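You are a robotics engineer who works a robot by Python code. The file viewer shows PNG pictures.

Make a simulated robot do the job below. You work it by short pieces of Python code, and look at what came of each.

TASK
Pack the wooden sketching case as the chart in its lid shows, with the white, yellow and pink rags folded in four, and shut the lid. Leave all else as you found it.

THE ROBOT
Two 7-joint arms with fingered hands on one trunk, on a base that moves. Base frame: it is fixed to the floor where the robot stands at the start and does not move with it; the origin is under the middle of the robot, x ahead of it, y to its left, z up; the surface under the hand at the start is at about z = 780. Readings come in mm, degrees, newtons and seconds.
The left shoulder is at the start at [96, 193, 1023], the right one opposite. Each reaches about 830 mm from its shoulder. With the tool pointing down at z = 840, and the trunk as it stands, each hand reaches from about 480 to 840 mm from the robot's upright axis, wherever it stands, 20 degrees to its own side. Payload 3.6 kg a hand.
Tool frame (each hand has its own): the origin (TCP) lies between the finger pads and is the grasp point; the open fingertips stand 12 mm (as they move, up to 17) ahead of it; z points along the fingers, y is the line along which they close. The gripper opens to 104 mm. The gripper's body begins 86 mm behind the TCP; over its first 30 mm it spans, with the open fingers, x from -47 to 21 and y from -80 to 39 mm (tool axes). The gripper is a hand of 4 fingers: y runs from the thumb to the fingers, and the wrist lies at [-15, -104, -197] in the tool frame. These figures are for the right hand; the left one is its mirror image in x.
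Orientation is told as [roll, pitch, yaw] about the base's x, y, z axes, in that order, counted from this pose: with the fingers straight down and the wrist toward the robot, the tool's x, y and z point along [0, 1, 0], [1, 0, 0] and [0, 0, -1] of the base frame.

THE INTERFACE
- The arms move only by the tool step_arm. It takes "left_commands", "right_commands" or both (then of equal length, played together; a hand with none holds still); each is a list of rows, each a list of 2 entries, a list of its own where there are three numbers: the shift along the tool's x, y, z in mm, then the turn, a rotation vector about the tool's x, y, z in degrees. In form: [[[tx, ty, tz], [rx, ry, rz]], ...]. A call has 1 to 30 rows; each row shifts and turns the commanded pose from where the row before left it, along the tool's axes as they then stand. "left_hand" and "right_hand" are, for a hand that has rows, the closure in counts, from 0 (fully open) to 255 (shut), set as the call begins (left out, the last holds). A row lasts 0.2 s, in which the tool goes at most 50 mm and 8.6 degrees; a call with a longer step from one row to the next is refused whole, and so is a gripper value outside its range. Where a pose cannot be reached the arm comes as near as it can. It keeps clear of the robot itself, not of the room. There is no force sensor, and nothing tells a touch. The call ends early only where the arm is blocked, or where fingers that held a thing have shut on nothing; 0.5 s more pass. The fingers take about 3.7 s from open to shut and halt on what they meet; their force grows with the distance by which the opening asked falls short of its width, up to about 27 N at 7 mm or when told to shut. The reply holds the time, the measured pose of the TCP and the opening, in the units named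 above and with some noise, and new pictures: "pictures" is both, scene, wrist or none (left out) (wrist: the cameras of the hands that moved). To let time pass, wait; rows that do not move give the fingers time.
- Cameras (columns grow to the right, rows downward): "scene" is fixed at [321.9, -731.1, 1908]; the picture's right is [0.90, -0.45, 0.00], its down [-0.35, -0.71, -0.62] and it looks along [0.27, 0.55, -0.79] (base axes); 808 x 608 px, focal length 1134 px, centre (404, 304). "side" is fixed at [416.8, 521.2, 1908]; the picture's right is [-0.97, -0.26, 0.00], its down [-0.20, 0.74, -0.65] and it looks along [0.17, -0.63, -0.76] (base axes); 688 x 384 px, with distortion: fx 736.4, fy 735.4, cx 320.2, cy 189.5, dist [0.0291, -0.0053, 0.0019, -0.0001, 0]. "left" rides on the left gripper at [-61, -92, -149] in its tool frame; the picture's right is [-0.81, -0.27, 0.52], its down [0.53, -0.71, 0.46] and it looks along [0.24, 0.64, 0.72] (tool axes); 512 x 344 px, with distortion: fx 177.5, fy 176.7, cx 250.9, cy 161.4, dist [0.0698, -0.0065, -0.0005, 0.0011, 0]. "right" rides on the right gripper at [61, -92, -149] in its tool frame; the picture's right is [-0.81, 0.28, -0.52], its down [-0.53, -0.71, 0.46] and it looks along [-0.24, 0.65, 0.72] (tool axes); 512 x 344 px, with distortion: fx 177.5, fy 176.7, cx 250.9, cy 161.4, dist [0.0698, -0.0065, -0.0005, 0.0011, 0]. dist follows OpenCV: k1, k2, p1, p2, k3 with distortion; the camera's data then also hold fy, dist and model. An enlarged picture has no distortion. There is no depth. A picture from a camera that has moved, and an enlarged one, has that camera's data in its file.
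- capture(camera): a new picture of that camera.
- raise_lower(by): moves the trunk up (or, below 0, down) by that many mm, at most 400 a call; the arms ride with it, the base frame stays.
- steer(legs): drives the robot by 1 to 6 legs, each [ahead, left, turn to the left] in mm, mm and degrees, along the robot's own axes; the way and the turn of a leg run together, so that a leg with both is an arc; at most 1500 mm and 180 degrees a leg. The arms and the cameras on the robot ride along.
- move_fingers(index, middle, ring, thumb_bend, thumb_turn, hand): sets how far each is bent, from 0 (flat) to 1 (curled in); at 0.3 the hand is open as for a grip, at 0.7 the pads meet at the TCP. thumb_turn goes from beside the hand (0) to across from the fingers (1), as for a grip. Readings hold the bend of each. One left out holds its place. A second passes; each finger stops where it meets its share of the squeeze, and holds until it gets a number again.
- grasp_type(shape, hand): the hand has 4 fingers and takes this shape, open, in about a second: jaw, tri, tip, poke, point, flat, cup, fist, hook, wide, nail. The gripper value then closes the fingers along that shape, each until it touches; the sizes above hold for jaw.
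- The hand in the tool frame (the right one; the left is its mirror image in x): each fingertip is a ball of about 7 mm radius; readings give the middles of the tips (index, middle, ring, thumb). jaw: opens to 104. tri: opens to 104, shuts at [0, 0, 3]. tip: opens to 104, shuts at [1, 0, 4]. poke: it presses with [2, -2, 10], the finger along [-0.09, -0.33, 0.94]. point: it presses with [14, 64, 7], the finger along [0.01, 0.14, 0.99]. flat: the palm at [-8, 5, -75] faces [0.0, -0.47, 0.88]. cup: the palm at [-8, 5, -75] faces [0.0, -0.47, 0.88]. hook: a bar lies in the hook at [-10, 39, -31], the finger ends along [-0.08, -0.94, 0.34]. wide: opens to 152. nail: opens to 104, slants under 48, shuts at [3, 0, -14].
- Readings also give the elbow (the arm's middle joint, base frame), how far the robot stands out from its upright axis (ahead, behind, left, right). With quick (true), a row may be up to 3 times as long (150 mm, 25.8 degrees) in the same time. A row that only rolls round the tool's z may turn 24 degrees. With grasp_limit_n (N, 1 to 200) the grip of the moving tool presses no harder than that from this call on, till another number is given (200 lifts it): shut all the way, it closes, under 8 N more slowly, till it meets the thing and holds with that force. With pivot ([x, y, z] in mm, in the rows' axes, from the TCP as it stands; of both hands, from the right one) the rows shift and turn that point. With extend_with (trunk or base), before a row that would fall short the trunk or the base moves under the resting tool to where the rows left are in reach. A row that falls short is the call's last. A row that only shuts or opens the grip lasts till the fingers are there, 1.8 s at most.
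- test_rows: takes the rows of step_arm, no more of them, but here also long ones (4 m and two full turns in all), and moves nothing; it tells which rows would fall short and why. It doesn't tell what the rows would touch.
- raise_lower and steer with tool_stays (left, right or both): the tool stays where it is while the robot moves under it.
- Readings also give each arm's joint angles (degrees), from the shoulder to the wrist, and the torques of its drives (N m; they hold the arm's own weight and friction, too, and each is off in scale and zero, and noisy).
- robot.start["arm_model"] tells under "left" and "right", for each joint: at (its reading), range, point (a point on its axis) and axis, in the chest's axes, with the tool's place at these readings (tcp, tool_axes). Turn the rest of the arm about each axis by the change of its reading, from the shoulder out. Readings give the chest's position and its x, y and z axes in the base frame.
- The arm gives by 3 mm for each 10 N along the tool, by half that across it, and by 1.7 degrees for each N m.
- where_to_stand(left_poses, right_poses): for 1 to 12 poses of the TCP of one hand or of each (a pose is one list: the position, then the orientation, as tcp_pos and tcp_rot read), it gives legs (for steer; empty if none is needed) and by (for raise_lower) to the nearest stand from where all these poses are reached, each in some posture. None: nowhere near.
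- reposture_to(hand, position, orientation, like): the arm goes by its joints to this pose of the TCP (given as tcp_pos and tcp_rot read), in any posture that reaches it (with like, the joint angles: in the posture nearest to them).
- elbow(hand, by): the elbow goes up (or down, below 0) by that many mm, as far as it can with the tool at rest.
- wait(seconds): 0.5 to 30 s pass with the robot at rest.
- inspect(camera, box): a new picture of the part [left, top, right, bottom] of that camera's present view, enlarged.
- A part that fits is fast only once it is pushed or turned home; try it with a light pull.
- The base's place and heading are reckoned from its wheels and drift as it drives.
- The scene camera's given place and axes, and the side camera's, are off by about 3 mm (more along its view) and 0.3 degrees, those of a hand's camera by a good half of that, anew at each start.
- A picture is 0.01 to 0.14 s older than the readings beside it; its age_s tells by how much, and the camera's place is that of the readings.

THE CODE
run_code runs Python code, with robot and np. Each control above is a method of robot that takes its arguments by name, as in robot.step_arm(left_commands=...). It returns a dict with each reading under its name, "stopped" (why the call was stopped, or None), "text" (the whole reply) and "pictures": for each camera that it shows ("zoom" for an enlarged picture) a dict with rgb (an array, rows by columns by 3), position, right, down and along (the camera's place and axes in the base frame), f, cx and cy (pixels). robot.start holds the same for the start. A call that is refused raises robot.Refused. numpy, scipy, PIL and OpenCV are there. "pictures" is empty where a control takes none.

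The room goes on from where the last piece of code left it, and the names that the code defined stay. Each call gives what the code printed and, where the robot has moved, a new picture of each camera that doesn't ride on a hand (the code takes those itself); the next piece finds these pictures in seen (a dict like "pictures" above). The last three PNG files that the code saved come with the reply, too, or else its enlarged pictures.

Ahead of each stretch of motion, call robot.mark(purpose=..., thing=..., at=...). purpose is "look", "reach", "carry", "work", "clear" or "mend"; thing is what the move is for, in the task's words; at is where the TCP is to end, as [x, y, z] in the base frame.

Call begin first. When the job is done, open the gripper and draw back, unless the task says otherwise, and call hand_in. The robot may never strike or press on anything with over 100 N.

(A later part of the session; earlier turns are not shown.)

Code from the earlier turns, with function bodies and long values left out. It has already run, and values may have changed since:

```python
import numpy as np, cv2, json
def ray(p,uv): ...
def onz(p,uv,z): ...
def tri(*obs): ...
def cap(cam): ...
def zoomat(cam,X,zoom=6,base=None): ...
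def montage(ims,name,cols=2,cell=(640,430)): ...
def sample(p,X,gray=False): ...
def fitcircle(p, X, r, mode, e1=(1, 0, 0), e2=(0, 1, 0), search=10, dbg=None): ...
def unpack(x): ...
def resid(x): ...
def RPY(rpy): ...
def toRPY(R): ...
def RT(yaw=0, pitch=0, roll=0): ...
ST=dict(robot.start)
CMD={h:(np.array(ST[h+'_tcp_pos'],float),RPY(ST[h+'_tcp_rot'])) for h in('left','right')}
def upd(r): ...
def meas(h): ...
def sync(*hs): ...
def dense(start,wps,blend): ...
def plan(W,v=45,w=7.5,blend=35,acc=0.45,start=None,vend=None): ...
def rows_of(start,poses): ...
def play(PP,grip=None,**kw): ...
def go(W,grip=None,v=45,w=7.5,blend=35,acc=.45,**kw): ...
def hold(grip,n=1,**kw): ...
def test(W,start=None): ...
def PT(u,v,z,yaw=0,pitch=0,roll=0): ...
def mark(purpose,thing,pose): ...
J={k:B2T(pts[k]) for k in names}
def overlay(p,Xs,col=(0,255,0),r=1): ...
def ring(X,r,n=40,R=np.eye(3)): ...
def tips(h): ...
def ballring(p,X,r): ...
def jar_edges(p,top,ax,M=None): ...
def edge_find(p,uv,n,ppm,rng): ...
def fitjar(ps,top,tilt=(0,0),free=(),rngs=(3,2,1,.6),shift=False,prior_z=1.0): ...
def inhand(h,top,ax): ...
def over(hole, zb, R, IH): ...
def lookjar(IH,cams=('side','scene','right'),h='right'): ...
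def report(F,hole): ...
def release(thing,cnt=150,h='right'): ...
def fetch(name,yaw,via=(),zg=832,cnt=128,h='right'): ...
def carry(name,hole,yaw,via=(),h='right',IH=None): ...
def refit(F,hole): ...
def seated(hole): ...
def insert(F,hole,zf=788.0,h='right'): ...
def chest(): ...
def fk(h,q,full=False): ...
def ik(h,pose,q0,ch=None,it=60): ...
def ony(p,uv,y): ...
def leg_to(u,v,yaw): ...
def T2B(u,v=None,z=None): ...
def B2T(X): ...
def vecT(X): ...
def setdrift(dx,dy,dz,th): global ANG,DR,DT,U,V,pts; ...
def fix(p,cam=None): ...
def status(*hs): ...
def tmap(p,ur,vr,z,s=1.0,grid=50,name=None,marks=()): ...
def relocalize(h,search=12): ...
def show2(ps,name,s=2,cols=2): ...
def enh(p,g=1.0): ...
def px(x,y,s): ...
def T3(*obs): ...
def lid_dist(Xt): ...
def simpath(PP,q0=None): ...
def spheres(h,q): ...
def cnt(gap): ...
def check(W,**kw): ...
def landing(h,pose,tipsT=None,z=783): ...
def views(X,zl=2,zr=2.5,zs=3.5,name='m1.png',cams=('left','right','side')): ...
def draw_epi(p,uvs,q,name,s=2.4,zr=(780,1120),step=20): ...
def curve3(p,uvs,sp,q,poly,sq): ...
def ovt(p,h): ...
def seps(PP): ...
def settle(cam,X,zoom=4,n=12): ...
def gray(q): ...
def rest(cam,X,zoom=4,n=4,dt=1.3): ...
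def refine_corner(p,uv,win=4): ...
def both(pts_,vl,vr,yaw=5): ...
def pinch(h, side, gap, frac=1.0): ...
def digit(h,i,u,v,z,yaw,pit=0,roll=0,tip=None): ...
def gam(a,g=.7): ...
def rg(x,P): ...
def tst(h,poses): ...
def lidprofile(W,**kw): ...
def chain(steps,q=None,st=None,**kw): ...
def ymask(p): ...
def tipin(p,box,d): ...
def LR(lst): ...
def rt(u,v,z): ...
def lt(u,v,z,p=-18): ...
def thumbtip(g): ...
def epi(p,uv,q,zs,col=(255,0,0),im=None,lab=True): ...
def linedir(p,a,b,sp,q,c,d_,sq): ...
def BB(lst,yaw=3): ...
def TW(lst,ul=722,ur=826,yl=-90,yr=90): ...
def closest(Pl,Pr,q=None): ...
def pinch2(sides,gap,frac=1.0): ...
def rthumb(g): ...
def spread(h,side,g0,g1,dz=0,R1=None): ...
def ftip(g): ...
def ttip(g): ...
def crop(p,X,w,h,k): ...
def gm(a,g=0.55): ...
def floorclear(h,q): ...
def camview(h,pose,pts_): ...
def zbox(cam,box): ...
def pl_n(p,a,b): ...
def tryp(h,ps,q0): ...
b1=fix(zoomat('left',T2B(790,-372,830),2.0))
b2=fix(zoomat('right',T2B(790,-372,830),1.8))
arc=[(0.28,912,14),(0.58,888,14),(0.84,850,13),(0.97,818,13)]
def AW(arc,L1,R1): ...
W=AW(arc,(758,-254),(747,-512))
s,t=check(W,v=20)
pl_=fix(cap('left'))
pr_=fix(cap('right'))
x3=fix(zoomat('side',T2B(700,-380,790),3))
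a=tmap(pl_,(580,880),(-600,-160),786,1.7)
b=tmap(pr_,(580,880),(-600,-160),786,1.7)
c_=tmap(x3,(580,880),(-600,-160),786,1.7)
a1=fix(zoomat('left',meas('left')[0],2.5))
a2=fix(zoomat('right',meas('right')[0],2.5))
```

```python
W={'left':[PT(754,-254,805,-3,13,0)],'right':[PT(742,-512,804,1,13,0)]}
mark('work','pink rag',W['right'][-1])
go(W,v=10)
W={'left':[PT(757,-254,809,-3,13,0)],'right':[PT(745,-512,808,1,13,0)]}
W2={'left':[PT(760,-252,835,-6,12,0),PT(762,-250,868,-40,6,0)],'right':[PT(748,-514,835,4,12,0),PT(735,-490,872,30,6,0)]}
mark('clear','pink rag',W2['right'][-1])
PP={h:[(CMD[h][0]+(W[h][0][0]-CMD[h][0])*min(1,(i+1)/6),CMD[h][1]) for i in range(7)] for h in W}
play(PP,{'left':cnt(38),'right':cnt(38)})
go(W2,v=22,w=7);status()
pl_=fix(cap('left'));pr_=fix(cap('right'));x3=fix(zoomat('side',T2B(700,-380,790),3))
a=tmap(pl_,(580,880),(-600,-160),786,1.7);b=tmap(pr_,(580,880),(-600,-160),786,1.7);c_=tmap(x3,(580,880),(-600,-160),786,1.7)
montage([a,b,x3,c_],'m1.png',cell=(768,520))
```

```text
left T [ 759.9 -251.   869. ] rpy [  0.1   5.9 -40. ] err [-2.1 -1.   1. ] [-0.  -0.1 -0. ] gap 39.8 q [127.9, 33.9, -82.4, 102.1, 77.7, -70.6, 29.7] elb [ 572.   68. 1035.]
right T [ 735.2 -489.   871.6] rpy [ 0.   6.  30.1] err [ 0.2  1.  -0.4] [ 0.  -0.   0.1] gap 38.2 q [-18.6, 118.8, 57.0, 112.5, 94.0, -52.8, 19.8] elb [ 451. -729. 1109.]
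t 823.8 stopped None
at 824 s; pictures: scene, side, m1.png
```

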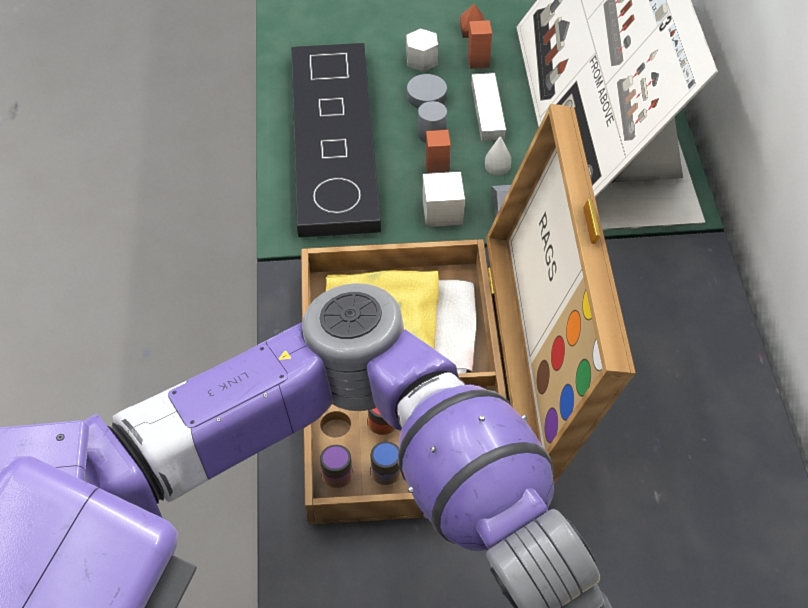

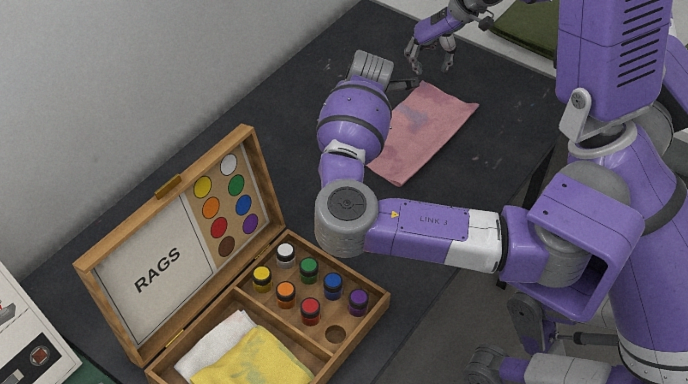

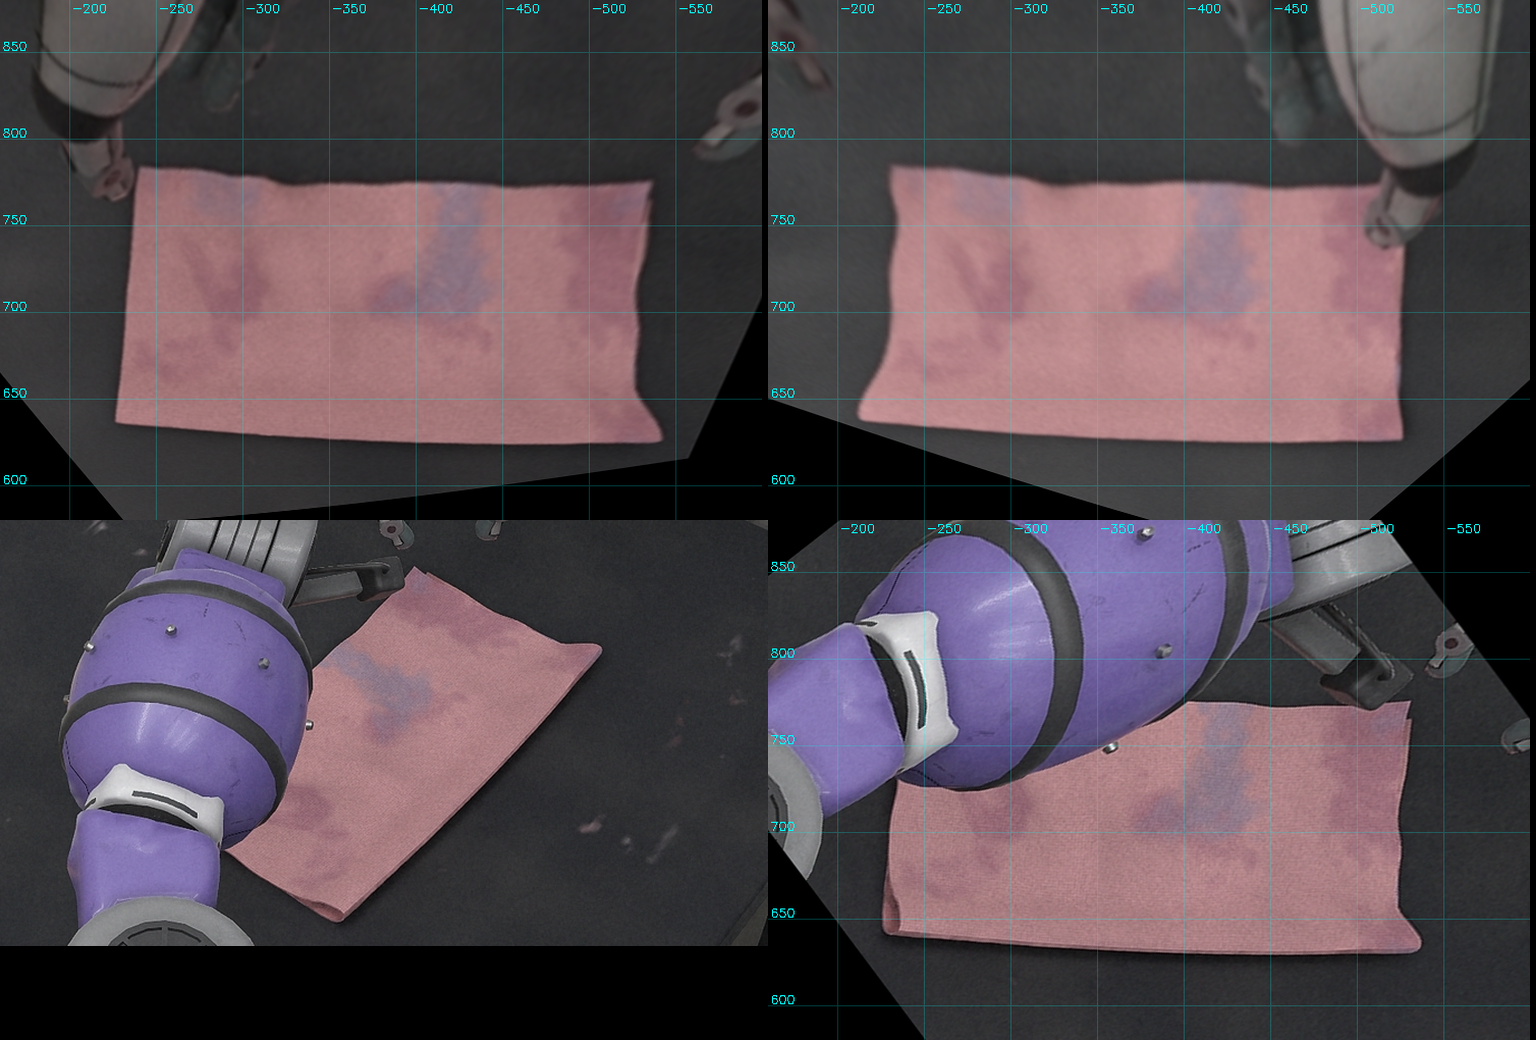

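```python
print(np.array(ST['left_fingertips']).round(1),np.array(ST['right_fingertips']).round(1))
c1=fix(zoomat('left',T2B(700,-245,786),2.2));c2=fix(zoomat('side',T2B(680,-245,786),6))
a=tmap(c1,(610,800),(-330,-190),786,3.2,grid=10);b=tmap(c2,(610,800),(-330,-190),786,3.2,grid=10);c_=tmap(pr_,(610,800),(-330,-190),786,3.2,grid=10)
montage([a,b,c_],'m1.png',cols=3,cell=(448,608))
GL=digit('left',3,760,-242,786,-95,0,-2);GR=digit('right',0,653,-236,786,85,0,-2)
for h,G in(('left',GL),('right',GR)): print(h,B2T(G[0]).round(1),B2T(G[0]+np.array(ST[h+'_fingertips'])@G[1].T).round(1).tolist())
up=lambda G,d:(G[0]+np.array([0,0,d]),G[1])
W={'left':[PT(762,-262,862,-80,2,-2),up(GL,35),up(GL,14)],'right':[PT(665,-370,875,70,2,-2),up(GR,45),up(GR,14)]}
s,t=check(W,v=32,w=7)
```

```text
[[ -8.2  27.4   4.4]
 [  9.2  26.2   3.9]
 [ 24.9  -7.4 -54.9]
 [  0.3 -26.4   3.8]] [[  8.5  25.6   4.1]
 [ -8.4  27.    4.2]
 [-24.9  -7.1 -55.8]
 [  0.1 -27.4   3. ]]
left [ 757.5 -268.3  789.8] [[746.8, -294.9, 785.7], [764.3, -295.2, 785.6], [784.9, -263.2, 843.8], [760.0, -242.0, 786.0]]
right [ 659.1 -262.2  790.4] [[653.0, -236.0, 786.0], [670.0, -236.1, 786.5], [681.3, -271.3, 847.0], [656.7, -289.5, 787.4]]
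{'ik': 0, 'lid': 48, 'arms': 33, 'wall': 236, 'q': {'left': array([115.,  27., -76.,  80., 106., -72., -47.]), 'right': array([-37., 145.,  66., 115., 104., -35., -14.])}, 'elb': {'left': array([583.,  36., 972.]), 'right': array([ 562., -626., 1091.])}} every row is in reach
at 824 s; pictures: scene, side, m1.png
```

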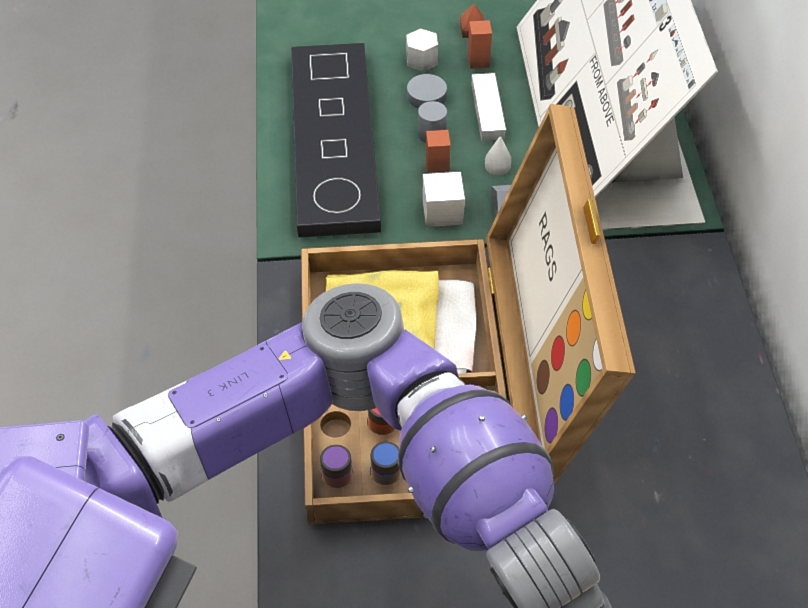

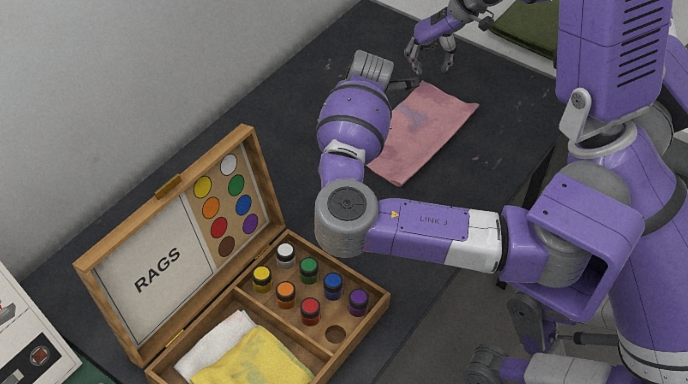

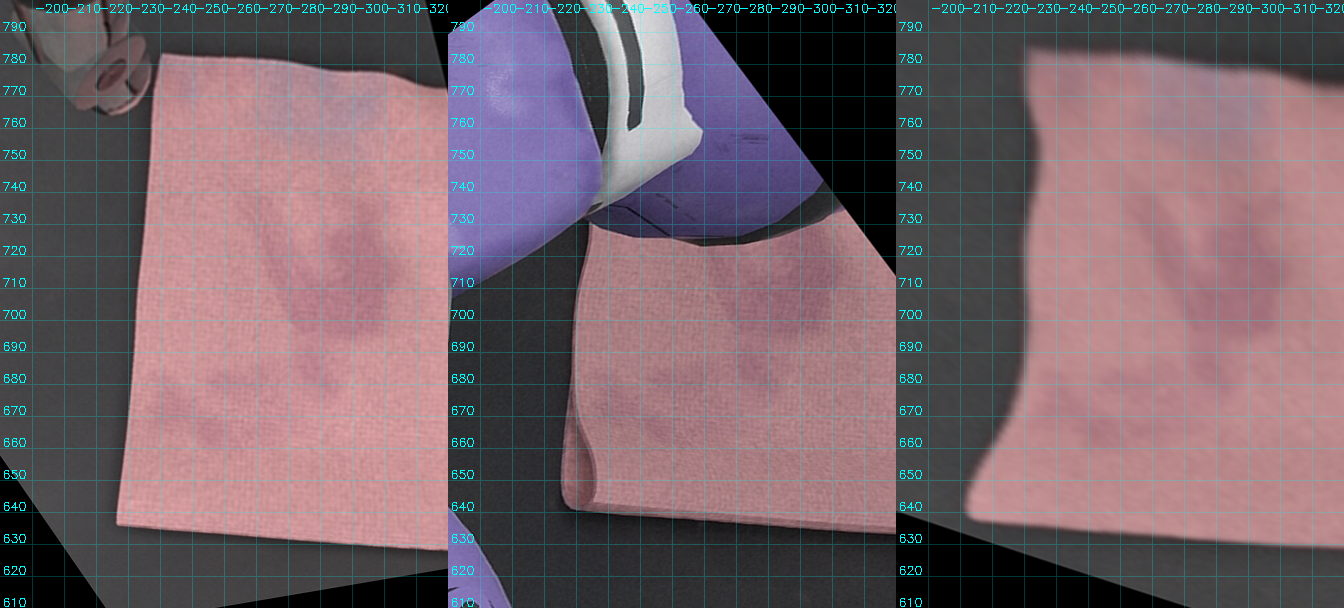

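```python
GL=digit('left',3,761.5,-243.5,787.5,-96,0,-1);GR=digit('right',0,653,-237.5,787,84,0,-1)
W={'left':[PT(764,-262,862,-80,2,-2),up(GL,35),up(GL,14)],'right':[PT(660,-370,875,70,2,-2),up(GR,45),up(GR,14)]}
s,t=check(W,v=32,w=7)
if 'every row' in t and s['ik']<1:
    mark('reach','pink rag',GR)
    go(W,v=32,w=7);status()
for h in('left','right'): print(B2T(tips(h)).round(1).tolist())
a1=fix(zoomat('left',meas('left')[0],2.2));a2=fix(zoomat('right',meas('right')[0],2.2))
a=tmap(a1,(610,800),(-330,-190),786,3.2,grid=10);b=tmap(a2,(610,800),(-330,-190),786,3.2,grid=10)
montage([enh(a1),enh(a2),a,b],'m1.png',cell=(768,520))
```

```text
{'ik': 0, 'lid': 49, 'arms': 34, 'wall': 236, 'q': {'left': array([115.,  27., -75.,  80., 106., -72., -48.]), 'right': array([-37., 144.,  66., 115., 105., -35., -14.])}, 'elb': {'left': array([584.,  35., 973.]), 'right': array([ 562., -627., 1090.])}} every row is in reach
left T [ 756.6 -270.8  805.6] rpy [ -1.    0.  -95.9] err [-2.  -1.   0.3] [-0.  -0.   0.1] gap 39.8 q [114.3, 27.2, -74.4, 80.6, 104.7, -72.3, -47.2] elb [583.  35. 970.]
right T [ 659.3 -262.6  804.7] rpy [-1.1 -0.2 83.8] err [ 0.6  1.2 -0.5] [ 0.1 -0.2 -0.2] gap 38.2 q [-36.3, 144.7, 65.3, 114.6, 104.4, -34.3, -13.5] elb [ 562. -625. 1092.]
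t 826.8 stopped None
[[745.5, -297.2, 801.4], [762.9, -297.8, 801.6], [783.0, -266.1, 860.1], [759.5, -244.5, 801.8]]
[[653.7, -236.3, 800.6], [670.6, -236.7, 800.8], [682.2, -272.5, 861.0], [656.2, -289.9, 801.6]]
at 827 s; pictures: scene, side, m1.png
```

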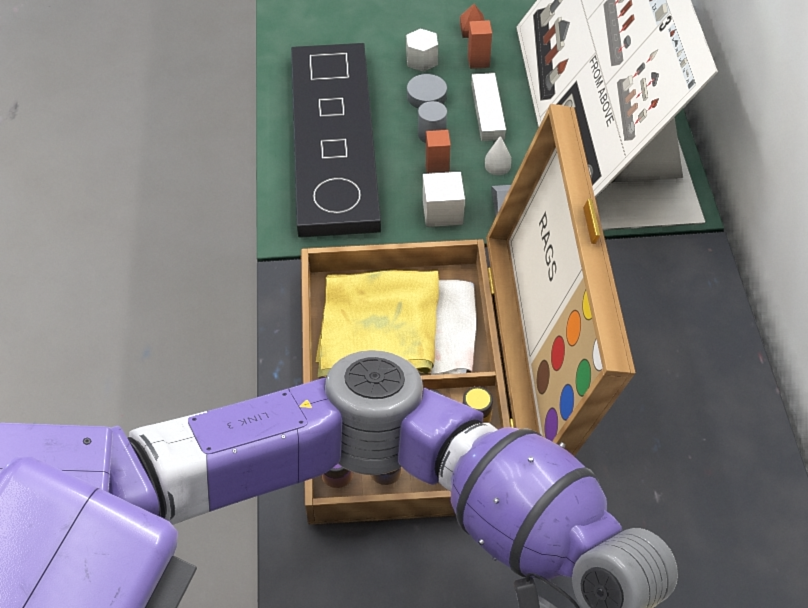

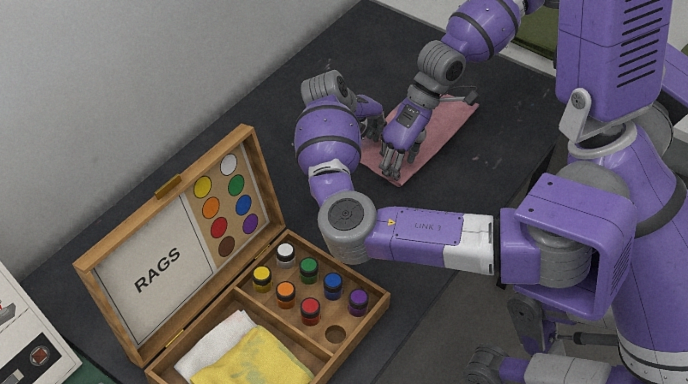

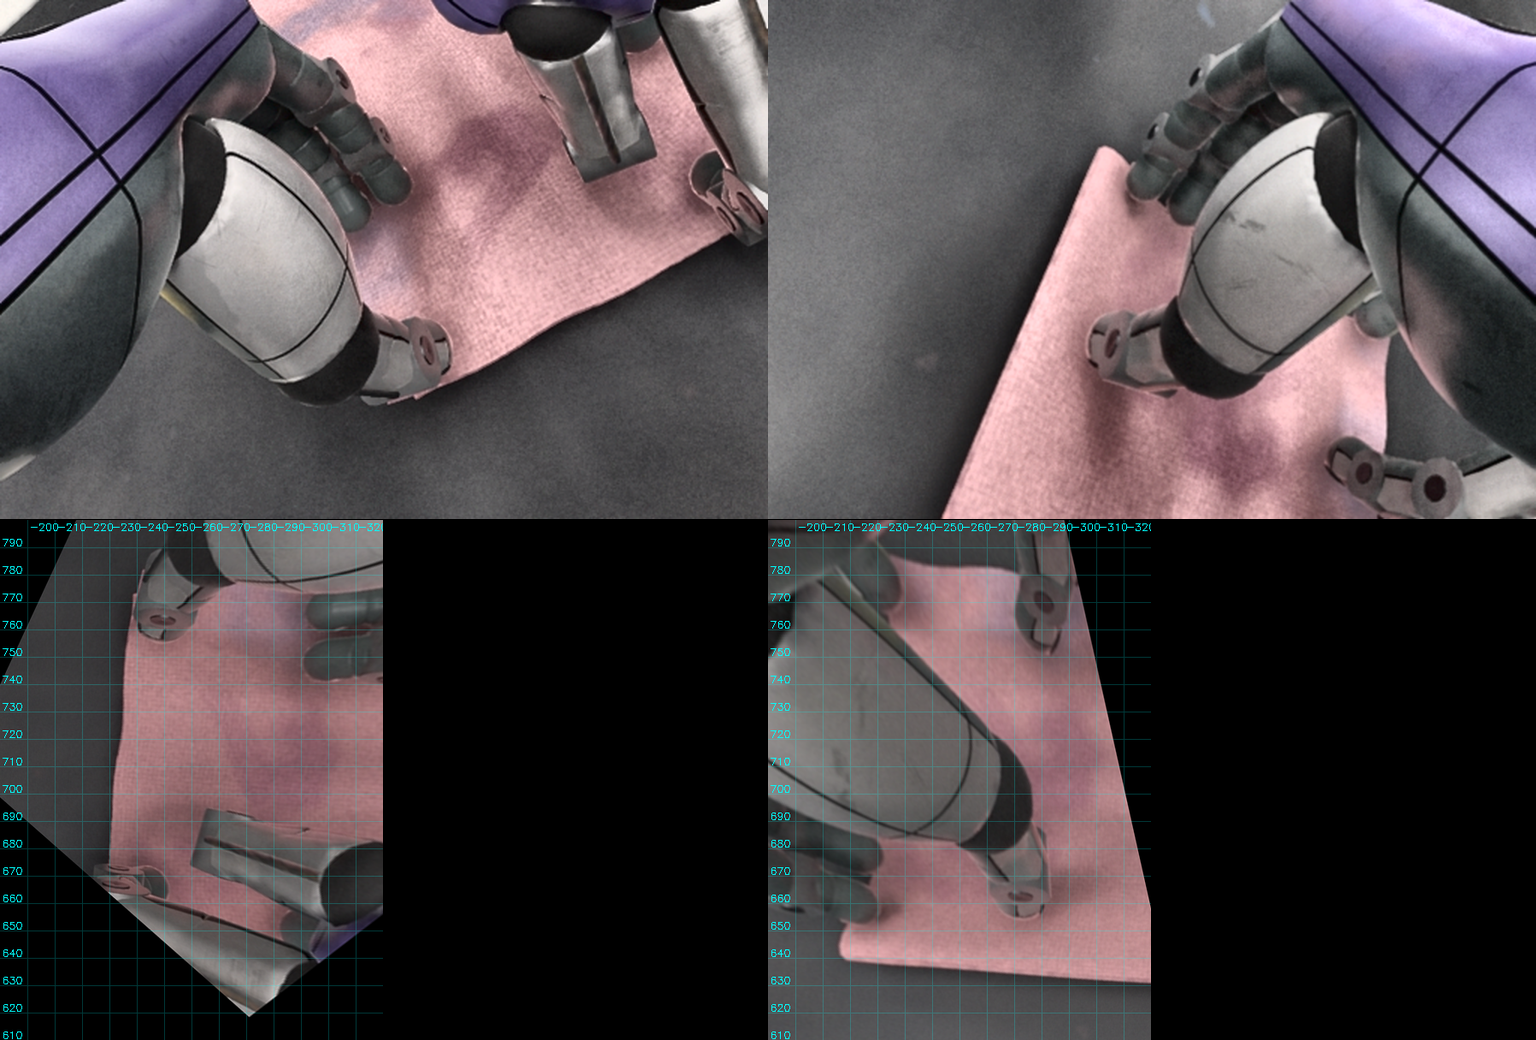

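```python
go({'left':[GL],'right':[GR]},v=8)
for h in('left','right'): print(B2T(tips(h)).round(1).tolist())
pinch2({'left':1,'right':-1},38)
for h in('left','right'): print(np.array(ST[h+'_fingertips']).round(1).tolist())
L0=B2T(CMD['left'][0]);R0_=B2T(CMD['right'][0]);print(L0,R0_)
W={'left':[PT(L0[0],L0[1]-8,825,-96,0,-1)],'right':[PT(R0_[0],R0_[1]-8,825,84,0,-1)]}
mark('work','pink rag',W['right'][-1])
go(W,v=14);status()
a1=fix(zoomat('left',meas('left')[0],2));a2=fix(zoomat('right',meas('right')[0],2));x3=fix(zoomat('side',T2B(690,-290,800),4.5))
montage([enh(a1),enh(a2),x3],'m1.png',cell=(768,520))
```

```text
[[745.4, -296.8, 791.4], [763.0, -297.8, 790.7], [782.7, -266.1, 848.1], [759.0, -243.0, 790.9]]
[[653.5, -235.9, 789.8], [670.7, -237.4, 790.7], [681.8, -272.4, 850.1], [656.1, -289.5, 790.6]]
[[-9.2, 1.8, 4.4], [8.2, 4.0, 4.0], [24.9, -7.4, -54.9], [-0.3, -15.6, 3.0]]
[[7.8, 1.5, 3.6], [-10.8, 4.1, 5.3], [-26.0, -6.6, -56.6], [-1.7, -12.7, 4.2]]
[ 756.52205248 -288.62687253  791.30465696] [ 656.71901627 -282.73655363  791.247721  ]
left T [ 754.2 -297.7  824.7] rpy [ -1.1   0.  -95.9] err [-2.3 -1.1 -0.3] [0.  0.1 0.1] gap 0.0 q [116.8, 23.6, -74.7, 79.7, 104.7, -72.5, -43.7] elb [592.  17. 980.]
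right T [ 657.9 -289.6  824.7] rpy [-1.2 -0.3 83.9] err [ 1.2  1.2 -0.3] [ 0.2 -0.3 -0.1] gap 0.0 q [-34.9, 138.9, 67.4, 116.7, 107.9, -38.4, -17.9] elb [ 543. -652. 1093.]
t 832.0 stopped None
at 832 s; pictures: scene, side, m1.png
```

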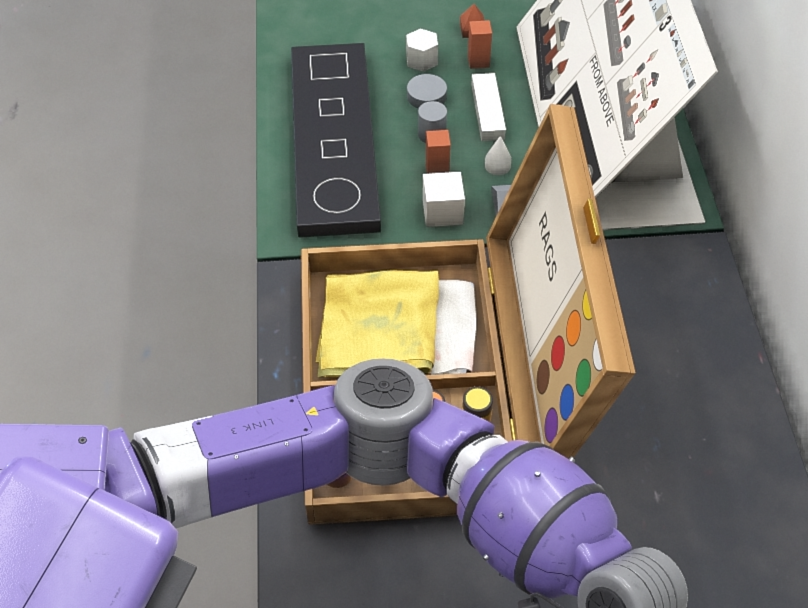

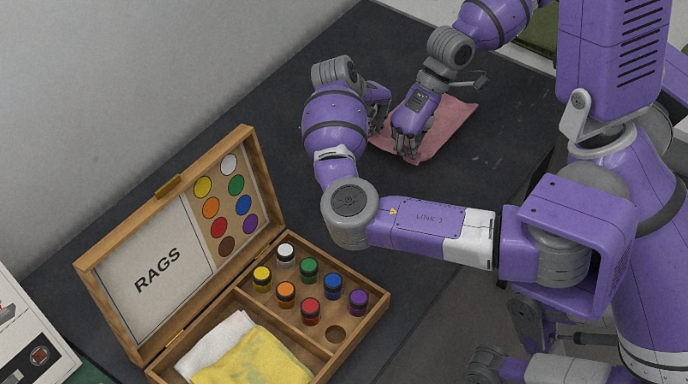

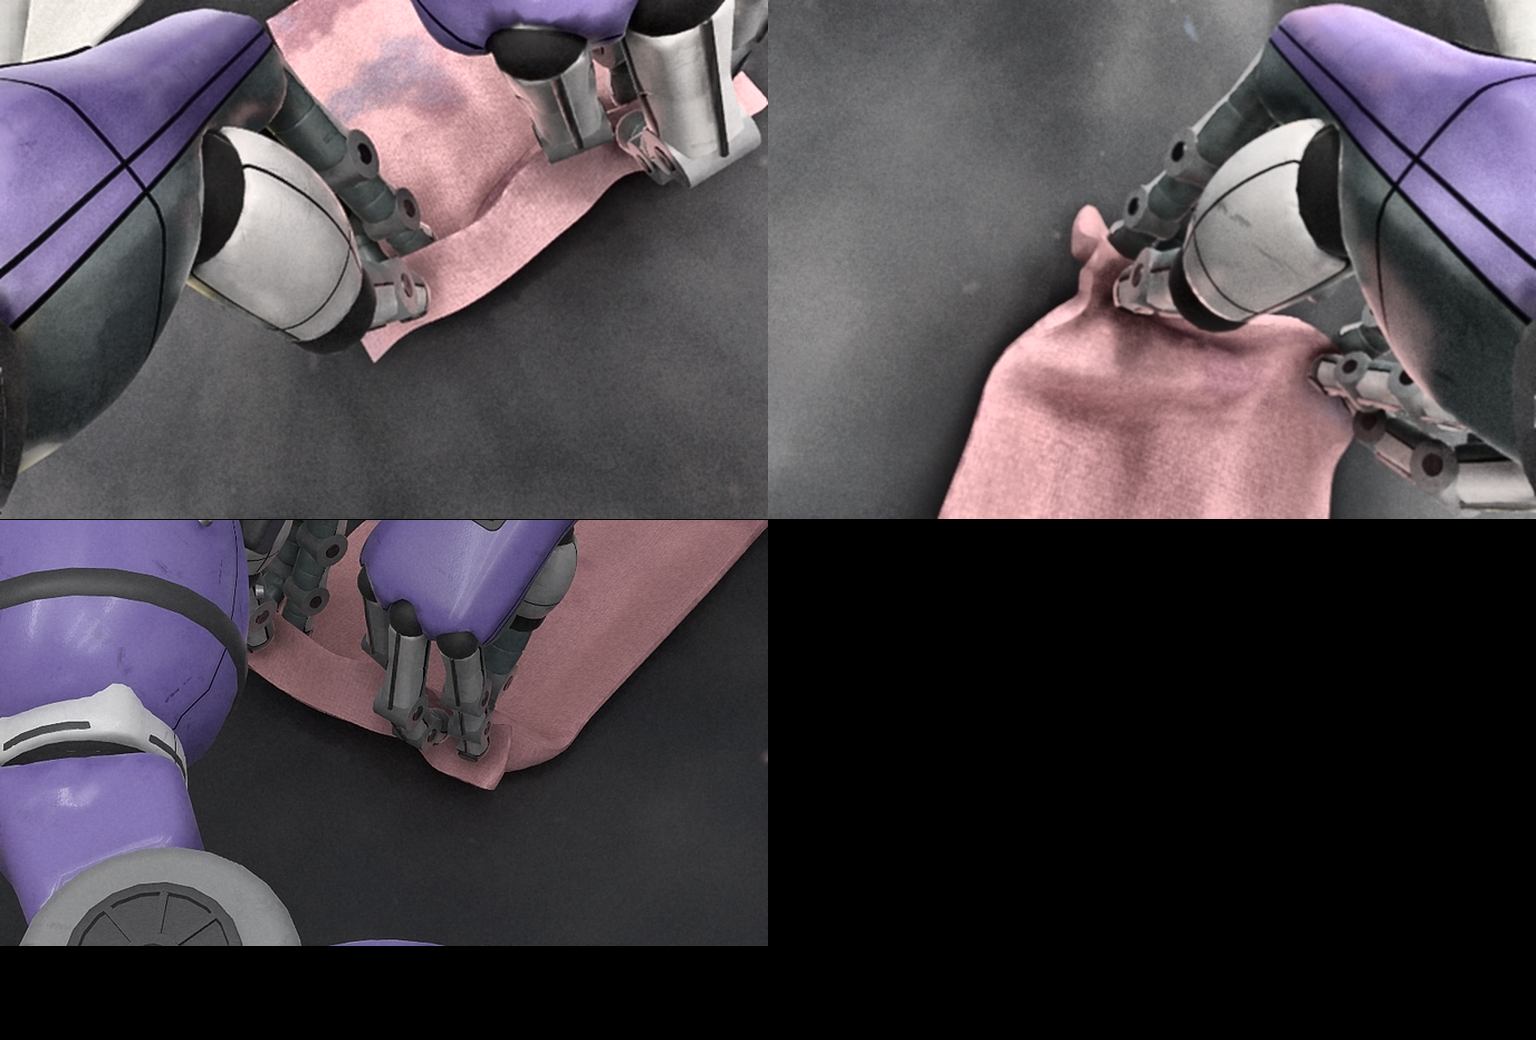

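```python
arc=[(0.08,856),(0.27,876),(0.58,874),(0.86,846),(0.97,820)]
L0=B2T(CMD['left'][0]);R0_=B2T(CMD['right'][0]);L1=(749,-469);R1=(647.5,-468)
W={'left':[PT(L0[0]+(L1[0]-L0[0])*f,L0[1]+(L1[1]-L0[1])*f,z_,-96+4*f,0,-1) for f,z_ in arc],'right':[PT(R0_[0]+(R1[0]-R0_[0])*f,R0_[1]+(R1[1]-R0_[1])*f,z_,84+4*f,0,-1) for f,z_ in arc]}
s,t=check(W,v=20)
print(chain([('arc',W),('rel',{'left':[PT(749,-520,812,-92,0,-1),PT(749,-520,860,-92,0,-1)],'right':[PT(647,-520,812,88,0,-1),PT(647,-540,860,88,0,-1)]})])[0])
if 'every row' in t and s['ik']<1:
    mark('work','pink rag',W['right'][-1])
    go(W,v=20);status()
pl_=fix(cap('left'));pr_=fix(cap('right'));x3=fix(zoomat('side',T2B(690,-450,800),4.5))
a=tmap(pl_,(600,820),(-580,-330),788,2.3,grid=25);b=tmap(pr_,(600,820),(-580,-330),788,2.3,grid=25)
a1=fix(zoomat('left',meas('left')[0],1.6));a2=fix(zoomat('right',meas('right')[0],1.6))
montage([enh(a1),enh(a2),a,b],'m1.png',cell=(768,520))
```

```text
{'ik': 0, 'lid': 69, 'arms': 34, 'wall': 238, 'q': {'left': array([120.,  -2., -79.,  60.,  99., -65., -34.]), 'right': array([-37., 111.,  70., 116., 121., -57., -53.])}, 'elb': {'left': array([ 607., -123.,  992.]), 'right': array([ 433., -750., 1052.])}} every row is in reach
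arc {'ik': 0, 'lid': 71, 'arms': 34, 'wall': 239, 'q': {'left': array([120.,  -2., -79.,  60.,  99., -65., -34.]), 'right': array([-37., 111.,  70., 116., 121., -57., -53.])}, 'elb': {'left': array([ 607., -123.,  992.]), 'right': array([ 433., -750., 1052.])}}
rel {'ik': 0, 'lid': 168, 'arms': 35, 'wall': 253, 'q': {'left': array([125., -15., -77.,  43., 101., -68., -37.]), 'right': array([-33., 102.,  73., 109., 127., -71., -63.])}, 'elb': {'left': array([ 592., -191., 1022.]), 'right': array([ 392., -767., 1049.])}}
{'left': array([125., -15., -77.,  43., 101., -68., -37.]), 'right': array([-33., 102.,  73., 109., 127., -71., -63.])}
left T [ 746.  -466.2  820.5] rpy [ -1.    0.1 -92.5] err [-3.2 -2.3  0.5] [ 0.1 -0.  -0.4] gap 0.0 q [120.9, -2.3, -81.2, 60.5, 101.3, -64.1, -34.4] elb [ 608. -123.  997.]
right T [ 648.  -462.   820.1] rpy [-1.2 -0.2 87.8] err [0.2 0.7 0.1] [ 0.1 -0.3 -0.1] gap 0.0 q [-35.6, 110.7, 67.7, 115.8, 121.7, -55.8, -53.5] elb [ 433. -750. 1055.]
t 835.0 stopped None
at 835 s; pictures: scene, side, m1.png
```

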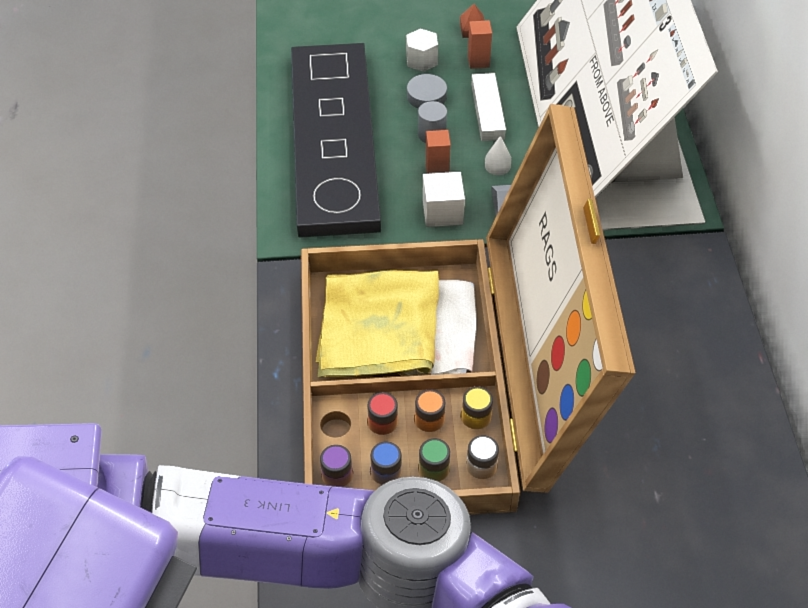

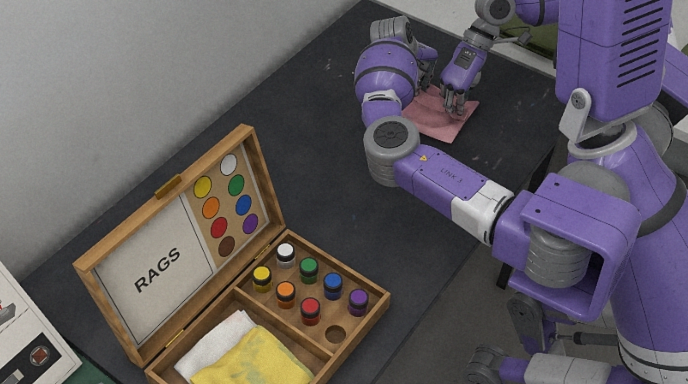

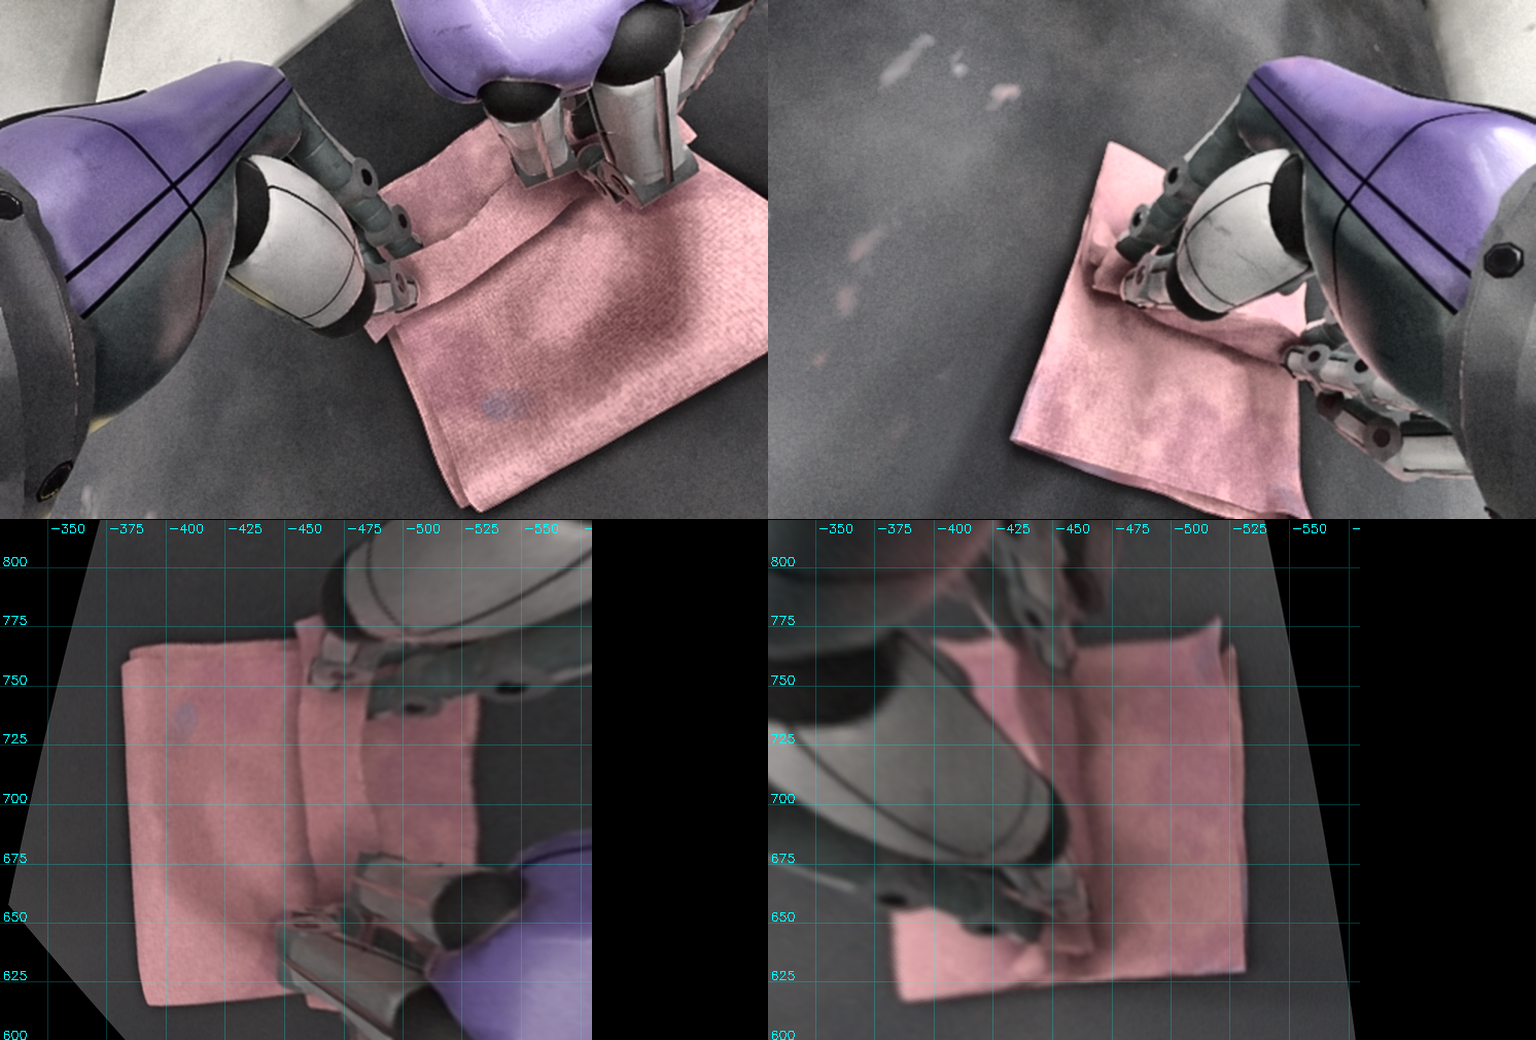

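```python
W={'left':[PT(750,-468,809,-92,0,-1)],'right':[PT(648,-469,809,88,0,-1)]}
mark('work','pink rag',W['right'][-1])
go(W,v=10)
n=9
PP={h:[(CMD[h][0]+(T2B(0,-1,0)-T2B(0,0,0))*d,CMD[h][1]) for d in [4,9,15,21,28,36,44,51,56]] for h in W}
mark('clear','pink rag',PP['right'][-1])
play(PP,{'left':cnt(32),'right':cnt(32)})
W2={'left':[PT(750,-526,845,-92,0,-1),PT(750,-470,885,-80,0,-1)],'right':[PT(646,-532,845,88,0,-1),PT(635,-560,885,70,0,0)]}
s,t=check(W2,v=22)
go(W2,v=22);status()
pl_=fix(cap('left'));pr_=fix(cap('right'));x3=fix(zoomat('side',T2B(690,-450,800),5))
a=tmap(pl_,(600,820),(-580,-330),788,2.3,grid=25);b=tmap(pr_,(600,820),(-580,-330),788,2.3,grid=25)
a1=fix(zoomat('left',T2B(700,-460,790),1.8));a2=fix(zoomat('right',T2B(700,-460,790),1.8))
montage([enh(a1),enh(a2),a,b],'m1.png',cell=(768,520))
```

```text
{'ik': 0, 'lid': 166, 'arms': 36, 'wall': 252, 'q': {'left': array([130.,  -0., -84.,  66., 101., -61., -15.]), 'right': array([-25.,  94.,  71., 115., 121., -70., -44.])}, 'elb': {'left': array([ 609., -113., 1047.]), 'right': array([ 350., -777., 1041.])}} every row is in reach
left T [ 747.5 -470.9  885.4] rpy [ -1.    0.  -80.1] err [-2.5 -0.9  0.4] [ 0.   0.  -0.1] gap 33.1 q [131.0, -0.4, -85.1, 66.5, 102.0, -60.5, -15.0] elb [ 609. -113. 1050.]
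right T [ 635.3 -558.8  884.3] rpy [-0.3 -0.3 70. ] err [ 0.3  1.2 -0.7] [ 0.  -0.4 -0. ] gap 34.3 q [-24.6, 94.2, 70.6, 114.9, 120.5, -69.3, -43.7] elb [ 350. -777. 1040.]
t 840.1 stopped None
at 840 s; pictures: scene, side, m1.png
```

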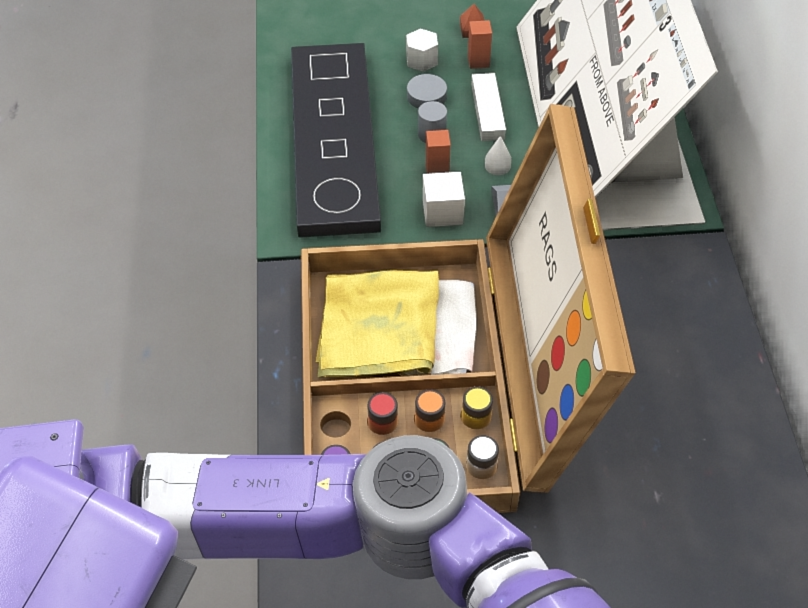

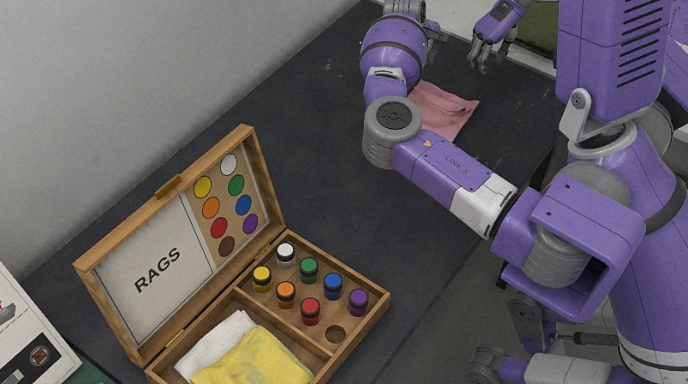

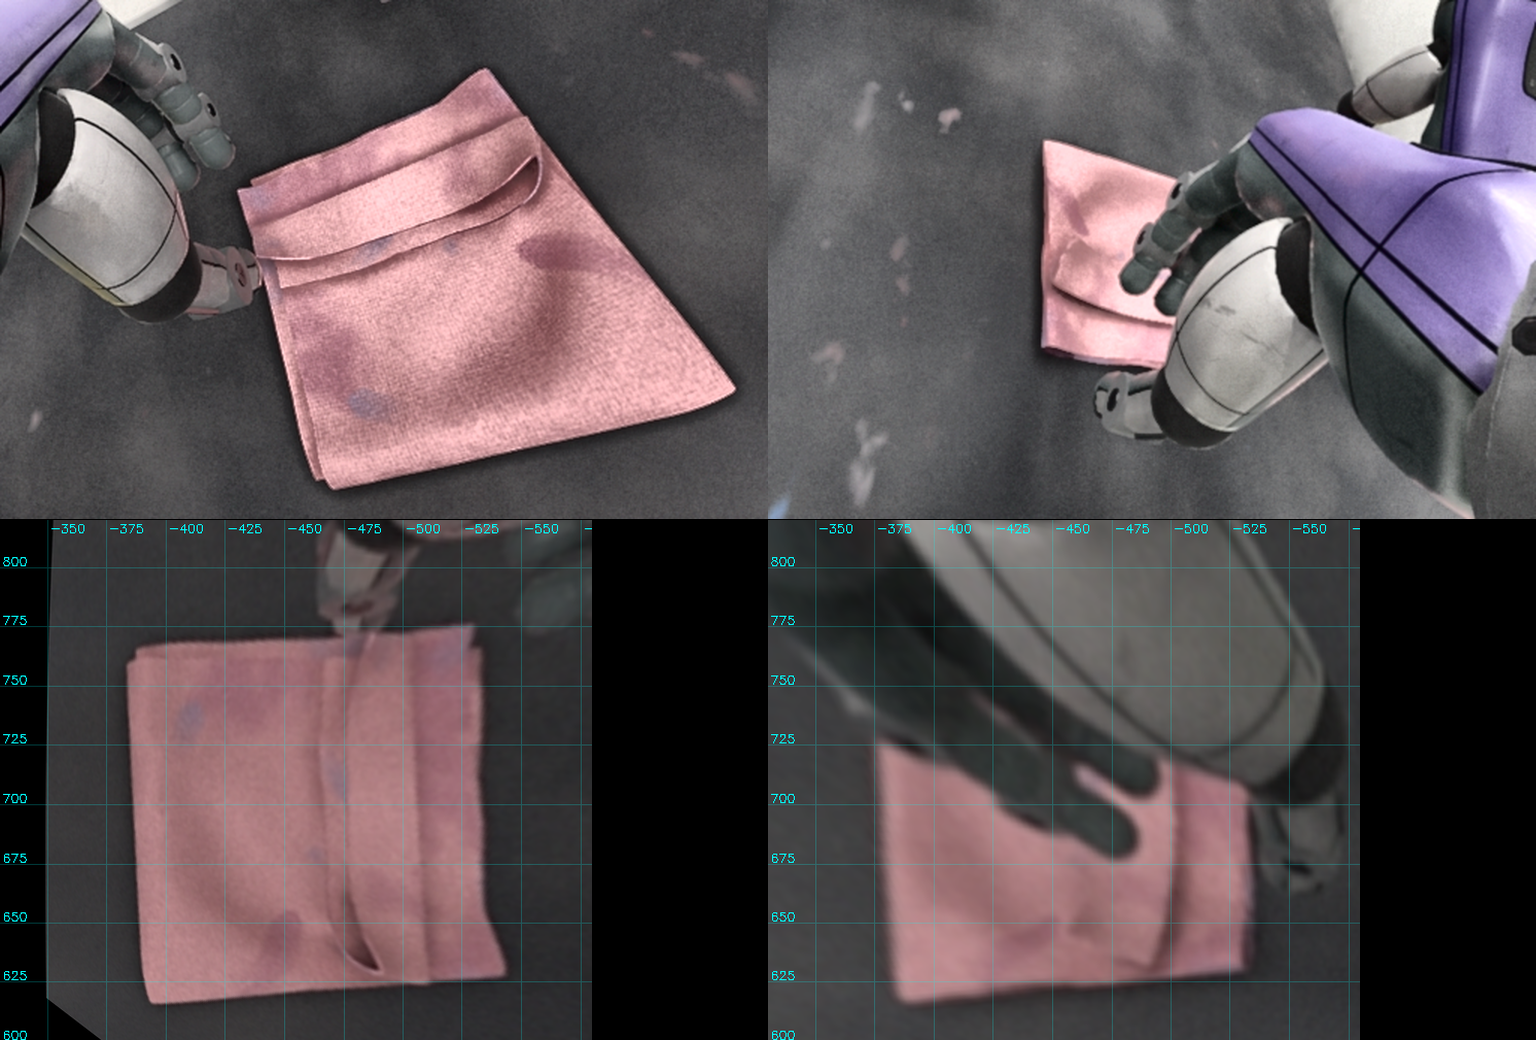

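```python
z1=fix(zoomat('side',T2B(770,110,900),6));z2=fix(zoomat('scene',T2B(770,110,900),5));z3=fix(zoomat('side',T2B(600,110,820),5));z4=fix(zoomat('side',T2B(775,200,930),2.6))
montage([z1,z2,z3,z4],'m1.png',cell=(768,520))
print(list(J.keys()) if isinstance(J,dict) else J);print({k:(B2T(v).round() if np.ndim(v)==1 and len(v)==3 else v) for k,v in J.items()})
print(robot.start.keys())
```

```text
['L1', 'L2', 'L3', 'L4', 'R1', 'R2', 'R3', 'R4', 'blue', 'chL0', 'chL1', 'chL2', 'chL3', 'chR0', 'chR1', 'chR2', 'chR3', 'green', 'orange', 'purple', 'red', 'white', 'yellow']
{'L1': array([461., 316., 806.]), 'L2': array([511., 335., 806.]), 'L3': array([561., 355., 806.]), 'L4': array([611., 374., 806.]), 'R1': array([484., 256., 806.]), 'R2': array([534., 276., 806.]), 'R3': array([584., 295., 806.]), 'R4': array([634., 314., 806.]), 'blue': array([707., 232., 836.]), 'chL0': array([675., 406., 868.]), 'chL1': array([687., 411., 912.]), 'chL2': array([698., 415., 956.]), 'chL3': array([ 709.,  419., 1001.]), 'chR0': array([698., 348., 867.]), 'chR1': array([709., 352., 912.]), 'chR2': array([720., 357., 956.]), 'chR3': array([ 731.,  361., 1001.]), 'green': array([750., 262., 836.]), 'orange': array([825.,  58., 836.]), 'purple': array([549., 151., 836.]), 'red': array([770., 176., 836.]), 'white': array([613., 192., 836.]), 'yellow': array([694.,  88., 836.])}
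dict_keys(['stopped', 'text', 'time_s', 'left_tcp_pos', 'left_tcp_rot', 'left_finger_gap', 'left_shape', 'left_bend', 'left_fingertips', 'left_joint angles', 'left_joint torques', 'left_elbow', 'right_tcp_pos', 'right_tcp_rot', 'right_finger_gap', 'right_shape', 'right_bend', 'right_fingertips', 'right_joint angles', 'right_joint torques', 'right_elbow', 'trunk travel left (down, up)', 'robot x, y, heading', 'stands out', 'chest position', 'chest axes', 'pictures', 'arm_model'])
at 840 s; pictures: m1.png
```

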